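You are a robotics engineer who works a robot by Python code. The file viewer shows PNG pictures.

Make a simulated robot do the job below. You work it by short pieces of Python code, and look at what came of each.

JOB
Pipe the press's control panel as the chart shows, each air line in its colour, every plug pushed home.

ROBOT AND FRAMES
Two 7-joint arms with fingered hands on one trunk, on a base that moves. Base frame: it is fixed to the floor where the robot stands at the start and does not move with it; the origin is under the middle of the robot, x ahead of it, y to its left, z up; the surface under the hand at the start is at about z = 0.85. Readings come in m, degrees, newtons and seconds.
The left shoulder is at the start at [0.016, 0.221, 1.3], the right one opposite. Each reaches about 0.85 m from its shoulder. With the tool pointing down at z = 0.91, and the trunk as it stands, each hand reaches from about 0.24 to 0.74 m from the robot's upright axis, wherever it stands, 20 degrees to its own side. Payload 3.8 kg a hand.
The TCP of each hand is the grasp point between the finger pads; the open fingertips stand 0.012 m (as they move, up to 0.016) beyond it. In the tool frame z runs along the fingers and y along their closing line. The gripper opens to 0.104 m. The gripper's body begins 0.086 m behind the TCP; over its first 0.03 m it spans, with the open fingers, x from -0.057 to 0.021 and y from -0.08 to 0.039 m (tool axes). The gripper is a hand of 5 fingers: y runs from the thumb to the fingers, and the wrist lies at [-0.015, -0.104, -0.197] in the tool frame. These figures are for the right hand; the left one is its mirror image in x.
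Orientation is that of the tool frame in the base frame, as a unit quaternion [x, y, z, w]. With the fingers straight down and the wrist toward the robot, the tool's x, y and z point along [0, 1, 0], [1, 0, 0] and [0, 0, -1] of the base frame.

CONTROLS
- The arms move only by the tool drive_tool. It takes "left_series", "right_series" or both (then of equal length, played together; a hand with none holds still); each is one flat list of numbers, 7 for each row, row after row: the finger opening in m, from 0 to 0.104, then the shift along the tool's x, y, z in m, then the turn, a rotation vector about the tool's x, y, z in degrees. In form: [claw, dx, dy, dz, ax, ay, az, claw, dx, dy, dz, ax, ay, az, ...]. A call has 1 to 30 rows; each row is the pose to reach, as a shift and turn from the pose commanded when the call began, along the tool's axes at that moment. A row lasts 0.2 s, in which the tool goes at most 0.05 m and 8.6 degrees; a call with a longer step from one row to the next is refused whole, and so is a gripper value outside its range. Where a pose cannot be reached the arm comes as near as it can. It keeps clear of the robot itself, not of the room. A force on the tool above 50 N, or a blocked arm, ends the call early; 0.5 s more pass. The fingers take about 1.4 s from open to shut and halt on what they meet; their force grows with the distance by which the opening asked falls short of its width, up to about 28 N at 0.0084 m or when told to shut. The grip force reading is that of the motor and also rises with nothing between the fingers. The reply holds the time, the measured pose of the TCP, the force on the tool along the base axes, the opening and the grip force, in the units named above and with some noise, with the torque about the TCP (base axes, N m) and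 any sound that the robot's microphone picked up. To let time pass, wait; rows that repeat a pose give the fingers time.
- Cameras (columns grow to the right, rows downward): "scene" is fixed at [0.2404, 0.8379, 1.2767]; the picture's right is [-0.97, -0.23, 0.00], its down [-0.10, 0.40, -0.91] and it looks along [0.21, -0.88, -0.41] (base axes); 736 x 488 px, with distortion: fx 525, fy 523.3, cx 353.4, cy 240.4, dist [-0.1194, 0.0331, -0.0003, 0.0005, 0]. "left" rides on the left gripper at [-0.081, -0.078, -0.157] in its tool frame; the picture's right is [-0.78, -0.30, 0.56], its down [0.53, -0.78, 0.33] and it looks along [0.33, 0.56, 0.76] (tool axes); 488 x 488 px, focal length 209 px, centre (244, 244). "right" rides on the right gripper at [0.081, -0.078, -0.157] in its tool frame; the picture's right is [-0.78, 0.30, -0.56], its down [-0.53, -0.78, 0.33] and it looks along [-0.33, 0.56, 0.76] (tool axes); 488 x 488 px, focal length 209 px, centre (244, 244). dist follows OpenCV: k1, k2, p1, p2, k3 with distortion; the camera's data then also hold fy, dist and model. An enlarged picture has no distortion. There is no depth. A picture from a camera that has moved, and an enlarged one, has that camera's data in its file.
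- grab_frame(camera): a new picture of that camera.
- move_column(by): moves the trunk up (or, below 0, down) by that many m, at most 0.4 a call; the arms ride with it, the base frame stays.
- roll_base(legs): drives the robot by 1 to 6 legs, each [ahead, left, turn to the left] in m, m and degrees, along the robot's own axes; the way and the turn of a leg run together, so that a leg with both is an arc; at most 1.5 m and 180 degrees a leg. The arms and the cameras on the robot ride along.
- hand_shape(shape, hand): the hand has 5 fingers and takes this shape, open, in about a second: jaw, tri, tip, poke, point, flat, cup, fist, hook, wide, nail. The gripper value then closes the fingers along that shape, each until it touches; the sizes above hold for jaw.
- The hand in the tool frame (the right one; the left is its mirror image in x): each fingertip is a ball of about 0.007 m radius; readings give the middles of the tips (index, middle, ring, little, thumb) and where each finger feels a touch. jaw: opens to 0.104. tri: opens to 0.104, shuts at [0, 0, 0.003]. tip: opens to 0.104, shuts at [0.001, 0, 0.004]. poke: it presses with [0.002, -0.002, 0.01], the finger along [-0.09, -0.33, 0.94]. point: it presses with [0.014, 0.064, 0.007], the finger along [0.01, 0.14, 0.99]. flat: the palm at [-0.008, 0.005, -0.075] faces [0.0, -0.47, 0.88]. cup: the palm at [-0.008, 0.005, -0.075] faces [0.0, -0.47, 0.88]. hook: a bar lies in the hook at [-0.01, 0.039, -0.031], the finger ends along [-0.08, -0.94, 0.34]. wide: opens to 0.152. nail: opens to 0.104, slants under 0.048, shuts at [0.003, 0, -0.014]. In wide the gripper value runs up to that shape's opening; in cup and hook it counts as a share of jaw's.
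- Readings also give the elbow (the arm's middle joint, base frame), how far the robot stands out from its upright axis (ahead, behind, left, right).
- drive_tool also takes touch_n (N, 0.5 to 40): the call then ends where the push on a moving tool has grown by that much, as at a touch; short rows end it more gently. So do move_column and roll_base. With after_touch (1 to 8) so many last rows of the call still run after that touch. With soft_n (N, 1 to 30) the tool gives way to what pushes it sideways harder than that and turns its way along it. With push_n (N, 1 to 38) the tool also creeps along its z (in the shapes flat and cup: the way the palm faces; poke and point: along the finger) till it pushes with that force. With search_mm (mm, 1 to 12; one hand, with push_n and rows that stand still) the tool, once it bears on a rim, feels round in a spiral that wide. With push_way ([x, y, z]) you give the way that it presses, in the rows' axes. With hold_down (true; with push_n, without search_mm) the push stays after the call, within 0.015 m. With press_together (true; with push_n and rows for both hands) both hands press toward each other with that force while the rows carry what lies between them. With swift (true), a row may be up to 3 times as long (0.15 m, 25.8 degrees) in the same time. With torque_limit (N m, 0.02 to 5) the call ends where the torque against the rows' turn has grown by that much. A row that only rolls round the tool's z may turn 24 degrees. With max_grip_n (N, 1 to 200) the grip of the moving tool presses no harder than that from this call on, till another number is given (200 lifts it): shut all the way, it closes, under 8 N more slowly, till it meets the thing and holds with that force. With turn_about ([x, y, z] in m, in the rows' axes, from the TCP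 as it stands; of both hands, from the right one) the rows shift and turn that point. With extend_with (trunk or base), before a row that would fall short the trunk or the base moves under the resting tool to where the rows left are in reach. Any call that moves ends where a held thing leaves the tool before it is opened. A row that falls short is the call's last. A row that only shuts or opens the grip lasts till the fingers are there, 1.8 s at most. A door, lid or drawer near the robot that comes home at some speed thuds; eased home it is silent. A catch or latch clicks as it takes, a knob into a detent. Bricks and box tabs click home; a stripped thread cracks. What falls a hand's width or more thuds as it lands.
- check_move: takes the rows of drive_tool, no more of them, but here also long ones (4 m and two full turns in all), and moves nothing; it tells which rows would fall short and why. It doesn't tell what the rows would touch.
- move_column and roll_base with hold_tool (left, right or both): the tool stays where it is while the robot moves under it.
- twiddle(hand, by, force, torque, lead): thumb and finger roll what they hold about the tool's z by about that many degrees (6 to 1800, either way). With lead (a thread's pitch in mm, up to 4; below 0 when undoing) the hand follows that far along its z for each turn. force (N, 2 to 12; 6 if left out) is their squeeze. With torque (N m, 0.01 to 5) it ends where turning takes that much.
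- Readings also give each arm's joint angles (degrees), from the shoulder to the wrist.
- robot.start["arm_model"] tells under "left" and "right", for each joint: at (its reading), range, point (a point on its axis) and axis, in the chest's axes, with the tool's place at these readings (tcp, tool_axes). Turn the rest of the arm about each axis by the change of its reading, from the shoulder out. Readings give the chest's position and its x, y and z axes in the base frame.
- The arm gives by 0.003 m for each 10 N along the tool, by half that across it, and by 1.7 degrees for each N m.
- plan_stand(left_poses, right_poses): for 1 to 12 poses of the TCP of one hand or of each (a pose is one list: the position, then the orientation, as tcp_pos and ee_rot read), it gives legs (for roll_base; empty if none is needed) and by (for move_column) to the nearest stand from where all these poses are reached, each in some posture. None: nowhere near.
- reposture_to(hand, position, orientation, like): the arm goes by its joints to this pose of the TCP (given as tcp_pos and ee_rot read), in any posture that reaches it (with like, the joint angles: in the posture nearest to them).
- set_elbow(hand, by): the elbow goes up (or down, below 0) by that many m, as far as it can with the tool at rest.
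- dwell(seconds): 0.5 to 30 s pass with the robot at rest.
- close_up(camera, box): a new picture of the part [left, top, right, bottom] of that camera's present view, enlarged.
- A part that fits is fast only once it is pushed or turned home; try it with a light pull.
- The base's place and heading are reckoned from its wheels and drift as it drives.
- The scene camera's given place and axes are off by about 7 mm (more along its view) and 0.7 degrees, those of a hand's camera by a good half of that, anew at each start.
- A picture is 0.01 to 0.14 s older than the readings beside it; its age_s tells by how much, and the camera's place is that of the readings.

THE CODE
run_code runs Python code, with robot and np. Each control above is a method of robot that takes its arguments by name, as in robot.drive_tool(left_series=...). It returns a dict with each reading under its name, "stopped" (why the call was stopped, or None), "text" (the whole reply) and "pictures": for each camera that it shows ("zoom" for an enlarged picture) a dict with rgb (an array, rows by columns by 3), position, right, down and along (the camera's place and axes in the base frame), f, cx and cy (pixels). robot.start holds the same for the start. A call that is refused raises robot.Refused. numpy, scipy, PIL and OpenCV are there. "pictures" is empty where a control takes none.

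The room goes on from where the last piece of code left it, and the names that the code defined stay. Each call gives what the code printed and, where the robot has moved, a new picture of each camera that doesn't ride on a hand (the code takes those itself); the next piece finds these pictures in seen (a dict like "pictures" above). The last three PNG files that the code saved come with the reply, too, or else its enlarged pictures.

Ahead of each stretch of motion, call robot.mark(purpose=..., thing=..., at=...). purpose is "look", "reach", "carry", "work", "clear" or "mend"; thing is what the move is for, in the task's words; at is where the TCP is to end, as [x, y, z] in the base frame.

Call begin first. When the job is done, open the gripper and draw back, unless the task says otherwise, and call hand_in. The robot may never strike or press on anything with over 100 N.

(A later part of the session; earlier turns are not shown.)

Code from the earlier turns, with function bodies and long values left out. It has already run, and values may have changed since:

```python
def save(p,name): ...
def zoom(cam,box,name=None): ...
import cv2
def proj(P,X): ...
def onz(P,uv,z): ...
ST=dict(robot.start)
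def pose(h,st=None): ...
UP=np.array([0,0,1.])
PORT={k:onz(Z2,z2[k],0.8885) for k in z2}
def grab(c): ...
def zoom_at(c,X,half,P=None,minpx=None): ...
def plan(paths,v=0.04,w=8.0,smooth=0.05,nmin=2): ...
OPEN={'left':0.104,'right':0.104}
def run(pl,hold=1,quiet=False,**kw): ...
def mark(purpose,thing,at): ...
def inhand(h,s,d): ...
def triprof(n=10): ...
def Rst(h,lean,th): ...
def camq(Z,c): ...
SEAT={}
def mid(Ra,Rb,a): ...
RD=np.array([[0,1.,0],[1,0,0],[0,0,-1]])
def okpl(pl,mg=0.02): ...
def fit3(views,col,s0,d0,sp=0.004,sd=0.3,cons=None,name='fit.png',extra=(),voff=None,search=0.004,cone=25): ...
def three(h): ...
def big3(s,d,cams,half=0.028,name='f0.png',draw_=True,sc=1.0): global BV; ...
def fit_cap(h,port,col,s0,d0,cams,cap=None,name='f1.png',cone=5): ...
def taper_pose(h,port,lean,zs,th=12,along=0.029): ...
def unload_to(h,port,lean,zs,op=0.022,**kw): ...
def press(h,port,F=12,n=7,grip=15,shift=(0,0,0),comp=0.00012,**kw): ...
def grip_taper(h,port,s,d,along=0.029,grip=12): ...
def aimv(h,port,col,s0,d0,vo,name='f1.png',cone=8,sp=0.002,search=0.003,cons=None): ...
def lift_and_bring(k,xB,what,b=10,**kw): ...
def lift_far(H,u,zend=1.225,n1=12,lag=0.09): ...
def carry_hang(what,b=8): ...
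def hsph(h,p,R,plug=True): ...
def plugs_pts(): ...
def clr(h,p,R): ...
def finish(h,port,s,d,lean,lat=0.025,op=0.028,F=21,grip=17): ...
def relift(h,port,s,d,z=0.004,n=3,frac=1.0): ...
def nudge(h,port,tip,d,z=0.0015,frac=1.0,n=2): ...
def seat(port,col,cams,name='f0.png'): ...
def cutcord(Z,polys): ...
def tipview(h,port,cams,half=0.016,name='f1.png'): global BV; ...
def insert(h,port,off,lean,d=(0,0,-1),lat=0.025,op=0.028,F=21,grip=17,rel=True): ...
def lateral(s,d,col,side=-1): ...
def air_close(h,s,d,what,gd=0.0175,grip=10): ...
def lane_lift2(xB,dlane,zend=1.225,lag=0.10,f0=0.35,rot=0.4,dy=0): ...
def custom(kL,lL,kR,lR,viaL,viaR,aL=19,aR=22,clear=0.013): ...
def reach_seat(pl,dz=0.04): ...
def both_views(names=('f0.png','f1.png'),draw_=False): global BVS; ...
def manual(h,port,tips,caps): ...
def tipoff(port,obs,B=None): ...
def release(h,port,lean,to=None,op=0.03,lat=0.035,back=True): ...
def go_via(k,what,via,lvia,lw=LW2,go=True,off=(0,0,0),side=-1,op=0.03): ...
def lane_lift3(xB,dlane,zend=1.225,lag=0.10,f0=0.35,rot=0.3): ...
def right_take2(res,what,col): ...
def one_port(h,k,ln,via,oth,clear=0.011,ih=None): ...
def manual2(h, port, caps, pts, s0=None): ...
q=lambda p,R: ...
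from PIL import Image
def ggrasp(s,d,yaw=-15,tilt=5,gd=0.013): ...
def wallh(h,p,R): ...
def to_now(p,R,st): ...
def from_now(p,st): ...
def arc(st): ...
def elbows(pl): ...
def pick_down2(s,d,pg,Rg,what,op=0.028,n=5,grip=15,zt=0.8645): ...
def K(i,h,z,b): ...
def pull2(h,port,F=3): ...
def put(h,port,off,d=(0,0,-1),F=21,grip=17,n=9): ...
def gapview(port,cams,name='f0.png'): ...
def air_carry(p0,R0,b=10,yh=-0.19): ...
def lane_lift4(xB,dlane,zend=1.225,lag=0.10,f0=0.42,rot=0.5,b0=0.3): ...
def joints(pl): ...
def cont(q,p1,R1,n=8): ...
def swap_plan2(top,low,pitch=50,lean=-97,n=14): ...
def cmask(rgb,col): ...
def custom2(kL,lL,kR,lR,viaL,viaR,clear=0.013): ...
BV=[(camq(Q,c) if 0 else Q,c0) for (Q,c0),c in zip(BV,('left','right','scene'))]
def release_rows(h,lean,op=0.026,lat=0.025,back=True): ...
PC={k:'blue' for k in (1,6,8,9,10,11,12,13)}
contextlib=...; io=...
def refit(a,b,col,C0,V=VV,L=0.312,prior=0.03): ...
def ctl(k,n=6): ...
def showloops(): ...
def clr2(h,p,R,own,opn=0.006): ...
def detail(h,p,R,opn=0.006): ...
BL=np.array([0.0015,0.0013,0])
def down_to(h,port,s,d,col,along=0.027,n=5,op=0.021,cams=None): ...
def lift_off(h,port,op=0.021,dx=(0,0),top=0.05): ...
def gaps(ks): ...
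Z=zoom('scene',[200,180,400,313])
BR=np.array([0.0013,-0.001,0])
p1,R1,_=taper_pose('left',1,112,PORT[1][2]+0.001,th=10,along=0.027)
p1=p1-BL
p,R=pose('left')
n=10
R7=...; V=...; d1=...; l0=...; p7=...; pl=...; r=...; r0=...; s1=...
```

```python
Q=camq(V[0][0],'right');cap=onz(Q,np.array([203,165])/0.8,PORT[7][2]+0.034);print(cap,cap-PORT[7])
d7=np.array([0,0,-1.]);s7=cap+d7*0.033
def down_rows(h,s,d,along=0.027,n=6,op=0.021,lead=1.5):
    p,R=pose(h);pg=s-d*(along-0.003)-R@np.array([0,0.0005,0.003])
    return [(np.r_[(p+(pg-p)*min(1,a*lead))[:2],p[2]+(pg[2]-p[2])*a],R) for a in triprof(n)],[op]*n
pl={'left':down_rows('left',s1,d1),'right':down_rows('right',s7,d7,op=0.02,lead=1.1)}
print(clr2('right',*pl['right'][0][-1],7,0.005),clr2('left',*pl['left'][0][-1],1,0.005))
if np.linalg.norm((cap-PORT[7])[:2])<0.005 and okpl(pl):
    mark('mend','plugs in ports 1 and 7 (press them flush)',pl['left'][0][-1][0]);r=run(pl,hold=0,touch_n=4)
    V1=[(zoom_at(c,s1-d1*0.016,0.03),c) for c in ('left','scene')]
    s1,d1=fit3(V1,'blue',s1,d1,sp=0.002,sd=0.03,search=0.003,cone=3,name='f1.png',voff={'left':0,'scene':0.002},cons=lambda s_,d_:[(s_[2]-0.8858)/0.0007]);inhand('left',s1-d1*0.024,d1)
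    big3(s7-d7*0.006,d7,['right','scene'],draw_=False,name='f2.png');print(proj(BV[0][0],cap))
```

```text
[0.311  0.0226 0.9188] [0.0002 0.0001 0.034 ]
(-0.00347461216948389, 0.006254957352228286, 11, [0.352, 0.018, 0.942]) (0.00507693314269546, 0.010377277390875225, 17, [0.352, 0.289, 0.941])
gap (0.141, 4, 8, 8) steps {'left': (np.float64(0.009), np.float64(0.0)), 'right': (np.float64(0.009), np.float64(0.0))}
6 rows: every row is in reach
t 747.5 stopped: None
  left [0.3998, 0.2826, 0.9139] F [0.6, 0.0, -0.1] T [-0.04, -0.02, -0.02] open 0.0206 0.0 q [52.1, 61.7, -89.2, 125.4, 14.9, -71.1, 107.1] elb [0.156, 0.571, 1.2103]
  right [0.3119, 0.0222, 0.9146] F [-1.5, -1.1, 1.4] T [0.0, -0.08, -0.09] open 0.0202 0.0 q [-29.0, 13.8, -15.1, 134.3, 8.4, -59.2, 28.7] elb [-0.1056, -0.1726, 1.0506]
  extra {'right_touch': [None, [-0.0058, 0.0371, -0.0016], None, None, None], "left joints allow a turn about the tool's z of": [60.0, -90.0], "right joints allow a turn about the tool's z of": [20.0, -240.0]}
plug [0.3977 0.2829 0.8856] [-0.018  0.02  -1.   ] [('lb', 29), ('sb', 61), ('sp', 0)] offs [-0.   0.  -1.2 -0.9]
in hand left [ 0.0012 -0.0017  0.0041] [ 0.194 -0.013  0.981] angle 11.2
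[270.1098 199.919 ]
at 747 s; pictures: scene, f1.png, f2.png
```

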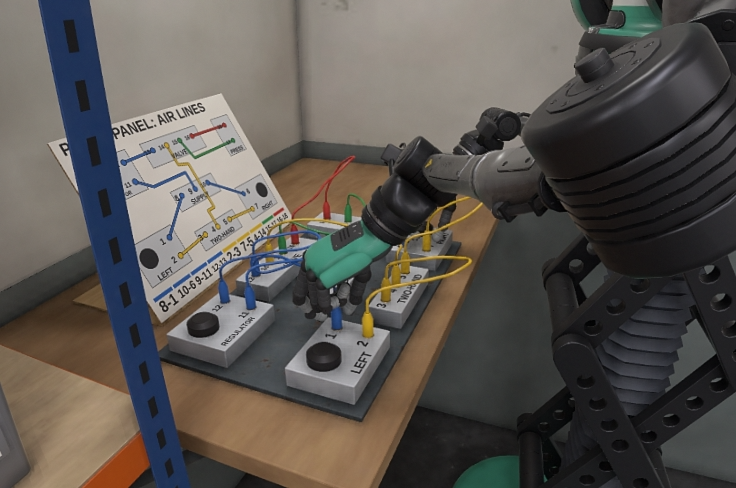

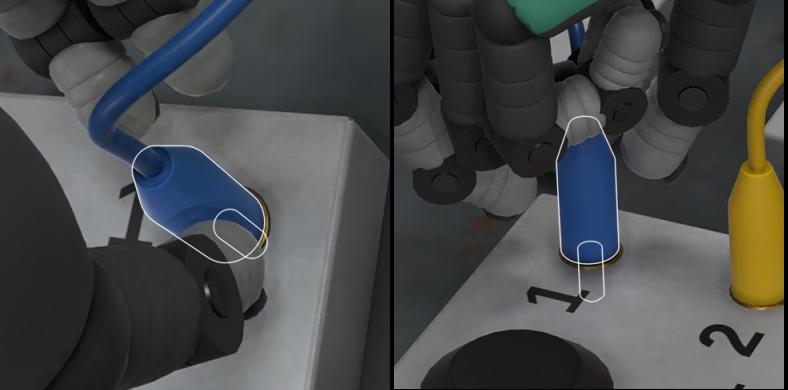

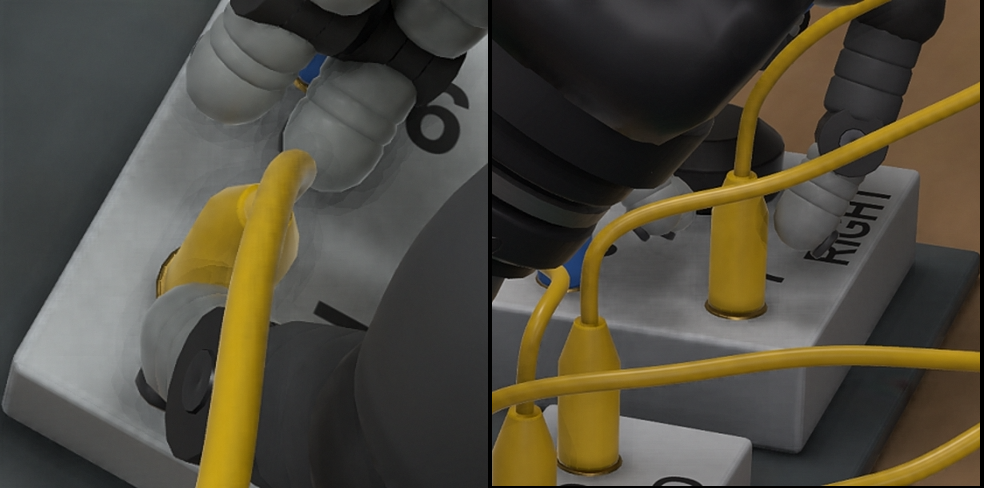

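```python
cap=onz(BV[0][0],np.array([262,207]),PORT[7][2]+0.034);s7=cap+d7*0.033;out={}
for h,s_,d_,k,ex in(('left',s1,d1,1,np.zeros(3)),('right',s7,d7,7,np.array([-0.0008,0,0]))):
    p,R=pose(h);dv=s_-d_*0.024+ex-(p+R@[0,0.0005,0.003]);print(h,(dv*1e3).round(1));out[h]=([(p+dv,R)]*4,[OPEN[h]-0.003,0,0,0])
mark('mend','plugs in ports 1 and 7 (press them flush)',out['left'][0][-1][0]);r=run(out,hold=0,max_grip_n=11)
SEAT['left']=pose('left')[0][2]-0.0008;SEAT['right']=pose('right')[0][2]-0.0008
if three('right'):
    r=press('right',7,F=18,n=7,grip=17,comp=0.00006,quiet=True);print(r['right_force'],r.get('heard'),r.get('right_touch'))
    p,R=pose('right');u=ST['right_force'][2]*0.0005
    mark('clear','plug in port 7',p);r=run({'right':([(p+UP*u*0.7,R),(p+UP*u,R),(p+UP*u,R)],[0.0,0.018,0.018])},hold=0,quiet=True);print(r['right_force'],r['right_tcp_pos'],r.get('right_touch'))
if three('left'):
    r=press('left',1,F=18,n=7,grip=17,comp=0.00006,quiet=True);print(r['left_force'],r.get('heard'),r.get('left_touch'))
    p,R=pose('left');u=ST['left_force'][2]*0.0005
    mark('clear','plug in port 1',p);r=run({'left':([(p+UP*u*0.7,R),(p+UP*u,R),(p+UP*u,R)],[0.0,0.021,0.021])},hold=0,quiet=True);print(r['left_force'],r['left_tcp_pos'],r.get('left_touch'))
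gaps([1,7,2])
```

```text
left [-2.4  0.1 -1.3]
right [-3.5  0.  -2. ]
t 749.2 stopped: None
  left [0.3972, 0.2812, 0.913] F [-0.4, -0.4, -0.6] T [0.0, -0.03, -0.03] open 0.0075 7.9 q [51.8, 61.8, -89.3, 125.8, 14.4, -71.3, 107.4] elb [0.1546, 0.5701, 1.2091]
  right [0.3078, 0.0231, 0.9134] F [-1.2, 1.1, 0.2] T [0.02, -0.02, 0.0] open 0.0123 8.3 q [-29.7, 13.9, -15.1, 134.4, 8.3, -58.7, 28.6] elb [-0.1096, -0.1708, 1.0526]
  extra {'left_mean force': [0.17, 0.13, 0.31], 'left_touch': [[-0.004, 0.0055, 0.0027], [0.0068, 0.0071, 0.0035], None, None, [0.0004, -0.0052, 0.0021]], 'right_mean force': [-1.4, -0.13, 0.02], 'right_touch': [[0.0042, 0.0065, 0.0037], [-0.0046, 0.0082, 0.004], None, None, [0.0, -0.0053, 0.0014]], "left joints allow a turn about the tool's z of": [60.0, -90.0], "right joints allow a turn about the tool's z of": [20.0, -240.0]}
   above seat mm -6.6
[-1.6, 0.4, 16.6] None [[0.006, 0.0059, 0.0015], [-0.005, 0.008, 0.0065], None, None, [0.0013, -0.0046, 0.0015]]
[-0.2, 0.7, 1.3] [0.3063, 0.0219, 0.9064] None
   above seat mm -3.3
[-2.2, 0.5, 16.6] None [[-0.0036, 0.0028, 0.001], [0.006, 0.0081, 0.0046], None, None, [0.0011, -0.0056, 0.0025]]
[-0.4, -0.9, 1.0] [0.3972, 0.2809, 0.9078] None
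{1: 0.2, 7: 0.3, 2: -0.6}
at 754 s; pictures: scene, f0.png
```

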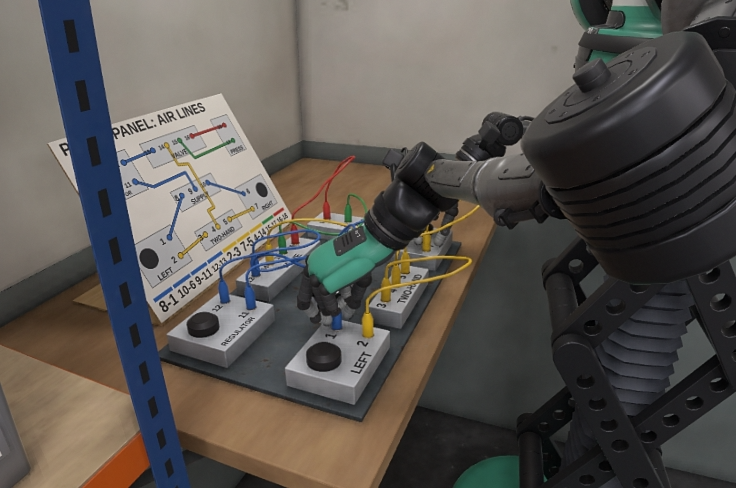

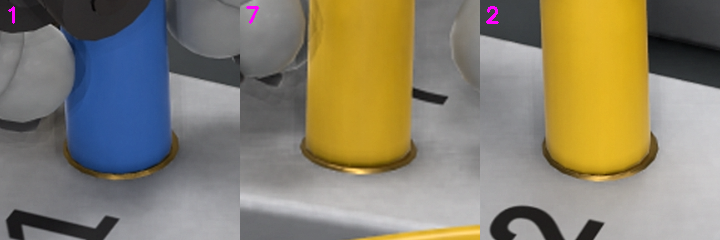

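```python
l0,r0=pose('left'),pose('right')
Lend=np.array([0.40,0.36,1.10]);Rend=np.array([0.38,-0.22,1.05])
pl=plan({'left':[(0.12,l0[0]+[0,0.002,0.014],l0[1],0.021),(0.3,l0[0]+[0,0.008,0.05],l0[1],0.024),(0.6,l0[0]+[0,0.035,0.12],l0[1],0.04),(1,Lend,mid(l0[1],Rst('left',90,10),0.8),0.08)],
         'right':[(0.12,r0[0]+[-0.001,-0.008,0.012],r0[1],0.018),(0.25,r0[0]+[-0.001,-0.027,0.032],r0[1],0.02),(0.5,r0[0]+[0.005,-0.09,0.075],r0[1],0.03),(1,Rend,mid(r0[1],RD,0.5),0.08)]},v=0.028,smooth=0.04)
for (p,R),(q_,Q_),a,b in zip(pl['left'][0],pl['right'][0],pl['left'][1],pl['right'][1]): print(p.round(3),detail('left',p,R,a/2-0.005),'%.3f'%clr2('left',p,R,1,a/2-0.005)[1],q_.round(3),detail('right',q_,Q_,b/2-0.005),'%.3f'%clr2('right',q_,Q_,7,b/2-0.005)[1])
print(elbows(pl))
if okpl(pl):
    mark('clear','control panel',Rend);r=run(pl,hold=0)
    gaps(list(range(1,19)))
    Z=zoom('scene',[150,130,510,369]);im=Image.fromarray(Z['rgb']);im.resize((1472,976),Image.LANCZOS).save('f1.png')
    P=grab('left');Image.fromarray(P['rgb']).resize((976,976),Image.LANCZOS).save('v_left.png')
```

```text
[0.397 0.283 0.919] {} 0.014 [0.305 0.015 0.916] {(5, 7): {7: -1}} 0.015
[0.397 0.286 0.941] {} 0.024 [ 0.305 -0.001  0.933] {} 0.025
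[0.397 0.291 0.961] {} 0.039 [ 0.307 -0.022  0.949] {} 0.027
[0.397 0.298 0.981] {} 0.056 [ 0.309 -0.043  0.964] {} 0.038
[0.397 0.305 1.001] {} 0.075 [ 0.312 -0.065  0.978] {} 0.055
[0.397 0.312 1.018] {} 0.093 [ 0.319 -0.087  0.99 ] {} 0.075
[0.397 0.32  1.034] {} 0.108 [ 0.329 -0.109  1.   ] {} 0.093
[0.398 0.328 1.047] {} 0.122 [ 0.339 -0.131  1.01 ] {} 0.112
[0.398 0.335 1.06 ] {} 0.137 [ 0.349 -0.153  1.019] {} 0.132
[0.399 0.343 1.073] {} 0.152 [ 0.359 -0.175  1.029] {} 0.152
[0.399 0.351 1.086] {} 0.167 [ 0.369 -0.197  1.039] {} 0.166
[0.4   0.357 1.095] {} 0.176 [ 0.376 -0.212  1.046] {} 0.177
[0.4  0.36 1.1 ] {} 0.181 [ 0.38 -0.22  1.05] {} 0.184
([0.31, 0.299, 0.286, 0.301, 0.327, 0.377, 0.367, 0.354, 0.342, 0.329, 0.317, 0.308, 0.303], array([ -2.,  16.,  26., 130.,  38., -97.,  -0.]))
gap (0.15, 0, 8, 8) steps {'left': (np.float64(0.022), np.float64(3.2)), 'right': (np.float64(0.026), np.float64(1.7))}
13 rows: every row is in reach
t 757.6 stopped: None
  left [0.4002, 0.3598, 1.1017] F [-0.3, 0.0, 0.7] T [-0.02, 0.01, -0.01] open 0.0788 0.0 q [66.0, 92.1, -69.5, 138.1, 60.1, -57.7, 63.8] elb [0.0467, 0.6249, 1.3146]
  right [0.3808, -0.2186, 1.0509] F [-0.4, -0.3, -0.1] T [0.01, -0.01, 0.01] open 0.0812 0.0 q [-13.8, 40.3, 23.0, 130.2, 52.3, -80.1, 16.3] elb [-0.0207, -0.3081, 1.0992]
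  extra {"left joints allow a turn about the tool's z of": [220.0, -110.0], "right joints allow a turn about the tool's z of": [60.0, -200.0]}
{1: 0.4, 2: -0.6, 3: 0.3, 4: 1.3, 5: 0.3, 6: -0.1, 7: 0.2, 8: 0.4, 9: 0.7, 10: 0.6, 11: 0.6, 12: 0.4, 13: 0.5, 14: 0.4, 15: 0.2, 16: 0.4, 17: 0.5, 18: 0.3}
at 758 s; pictures: scene, f0.png, f1.png, v_left.png
```

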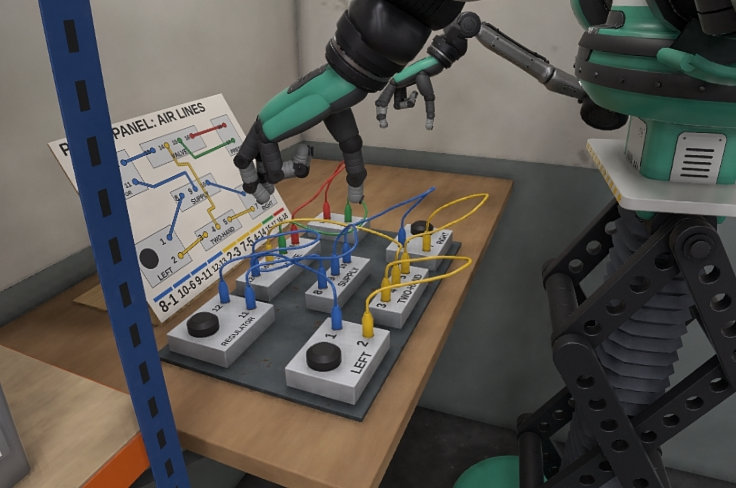

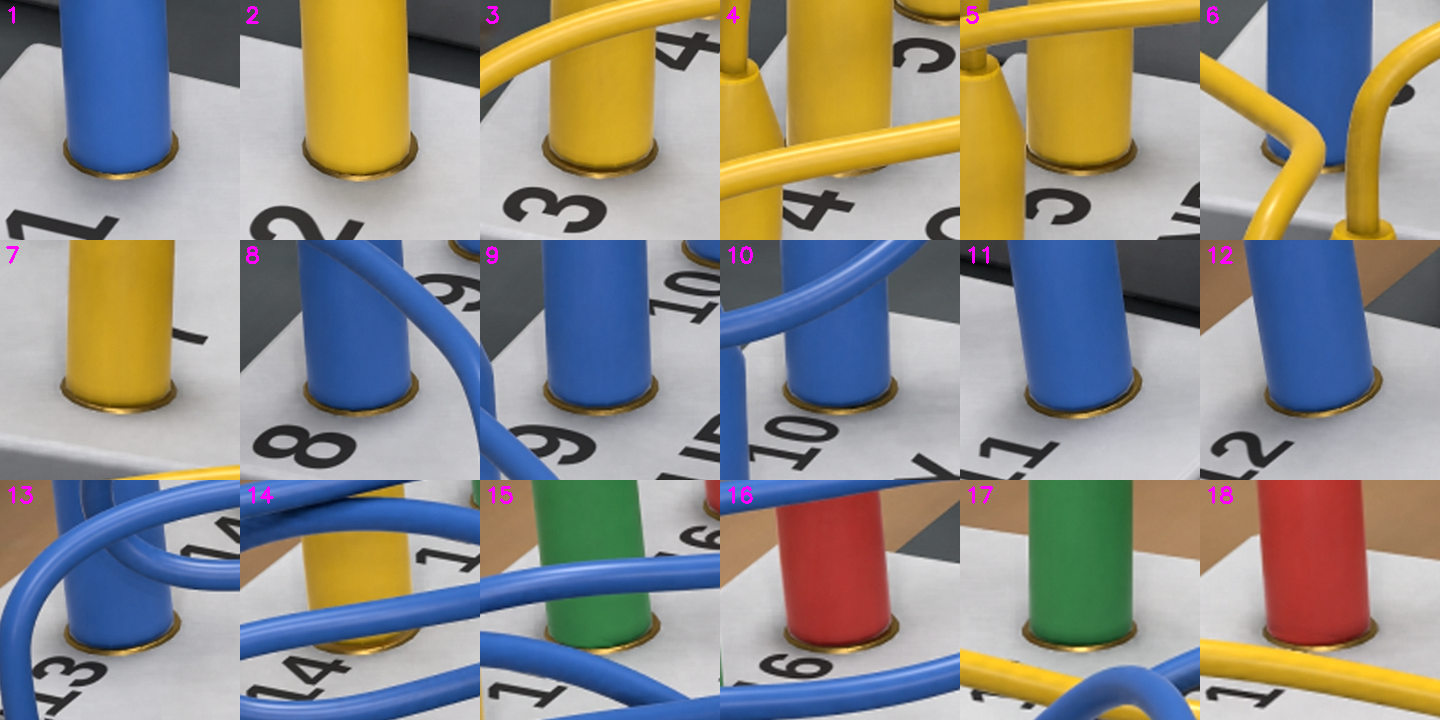

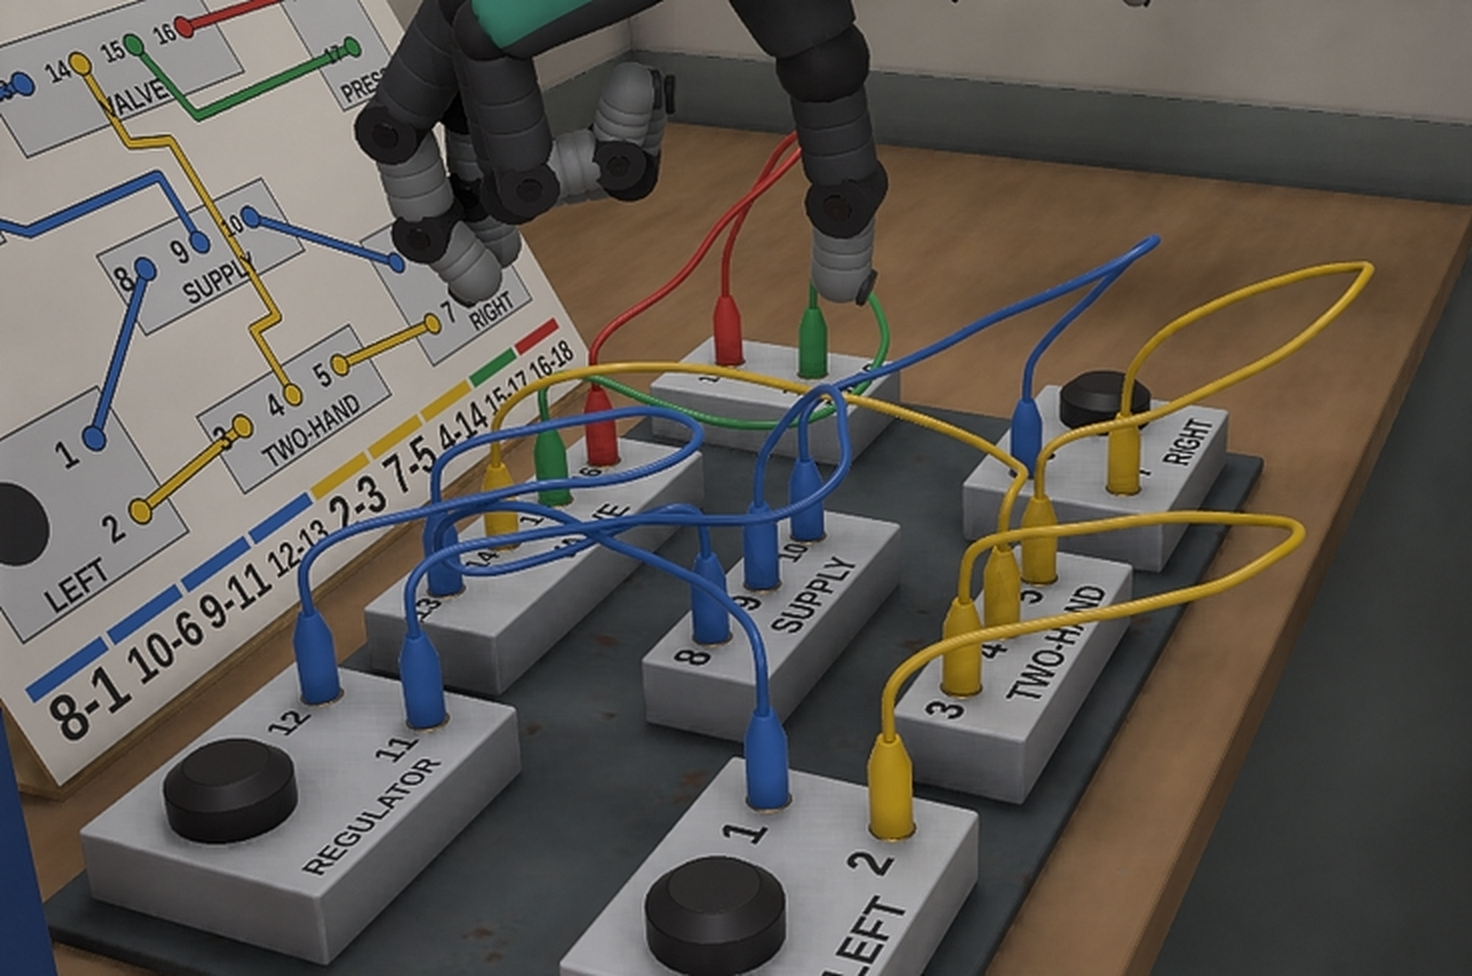

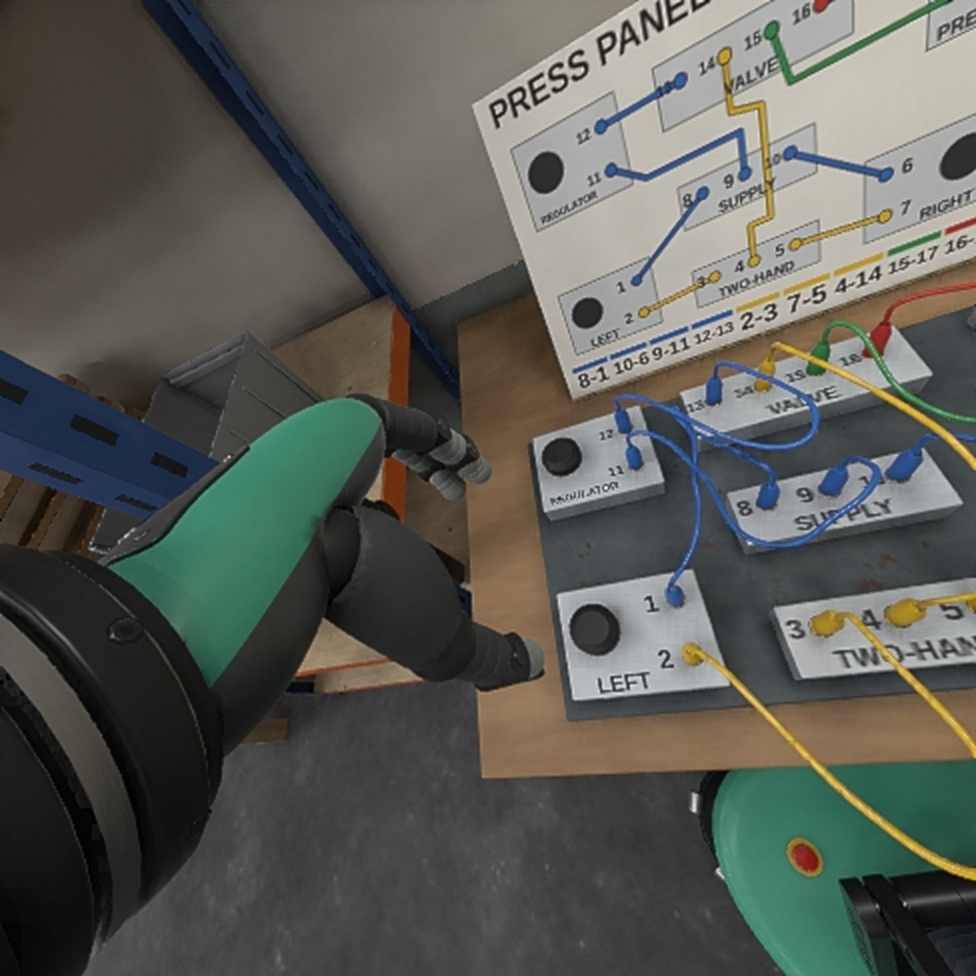

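```python
ims=[]
for k in (3,4,2,1):
    Z=zoom_at('left',PORT[k]+[0,0,0.008],0.02,minpx=10)
    ims.append(cv2.resize(np.clip(Z['rgb'].astype(float)*1.3,0,255).astype(np.uint8),(366,366)))
Image.fromarray(np.hstack(ims)).save('f0.png')
Z=zoom_at('scene',PORT[4]+[0,0,0.002],0.012,minpx=10);save(Z,'f1.png')
print(clr('left',*pose('left')),clr('right',*pose('right')))
```

```text
(0.16, 15, [0.337, 0.282, 0.957], 'plugs 0.186') (0.151, 7, [0.465, -0.071, 1.014], 'plugs 0.194')
at 758 s; pictures: f0.png, f1.png
```

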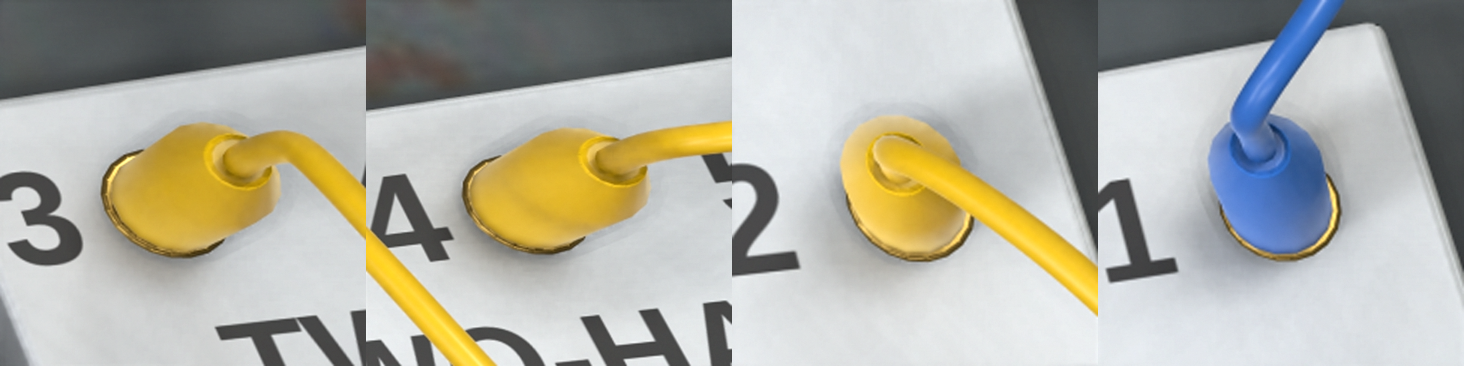

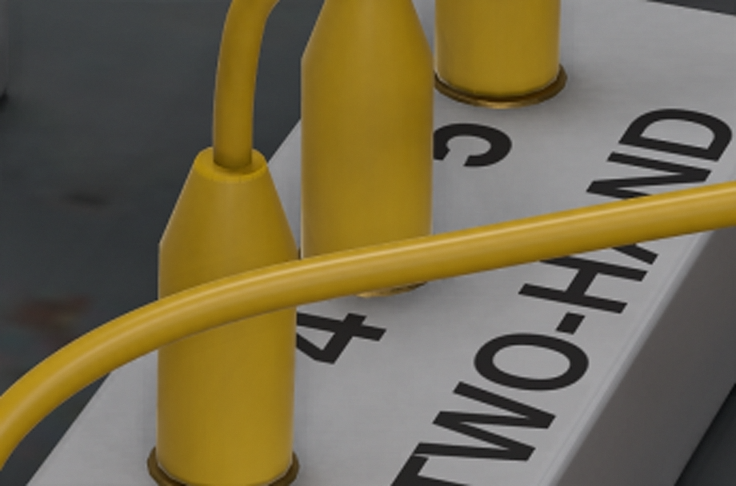

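Request:
hand_in()

```text
Handed in.
```

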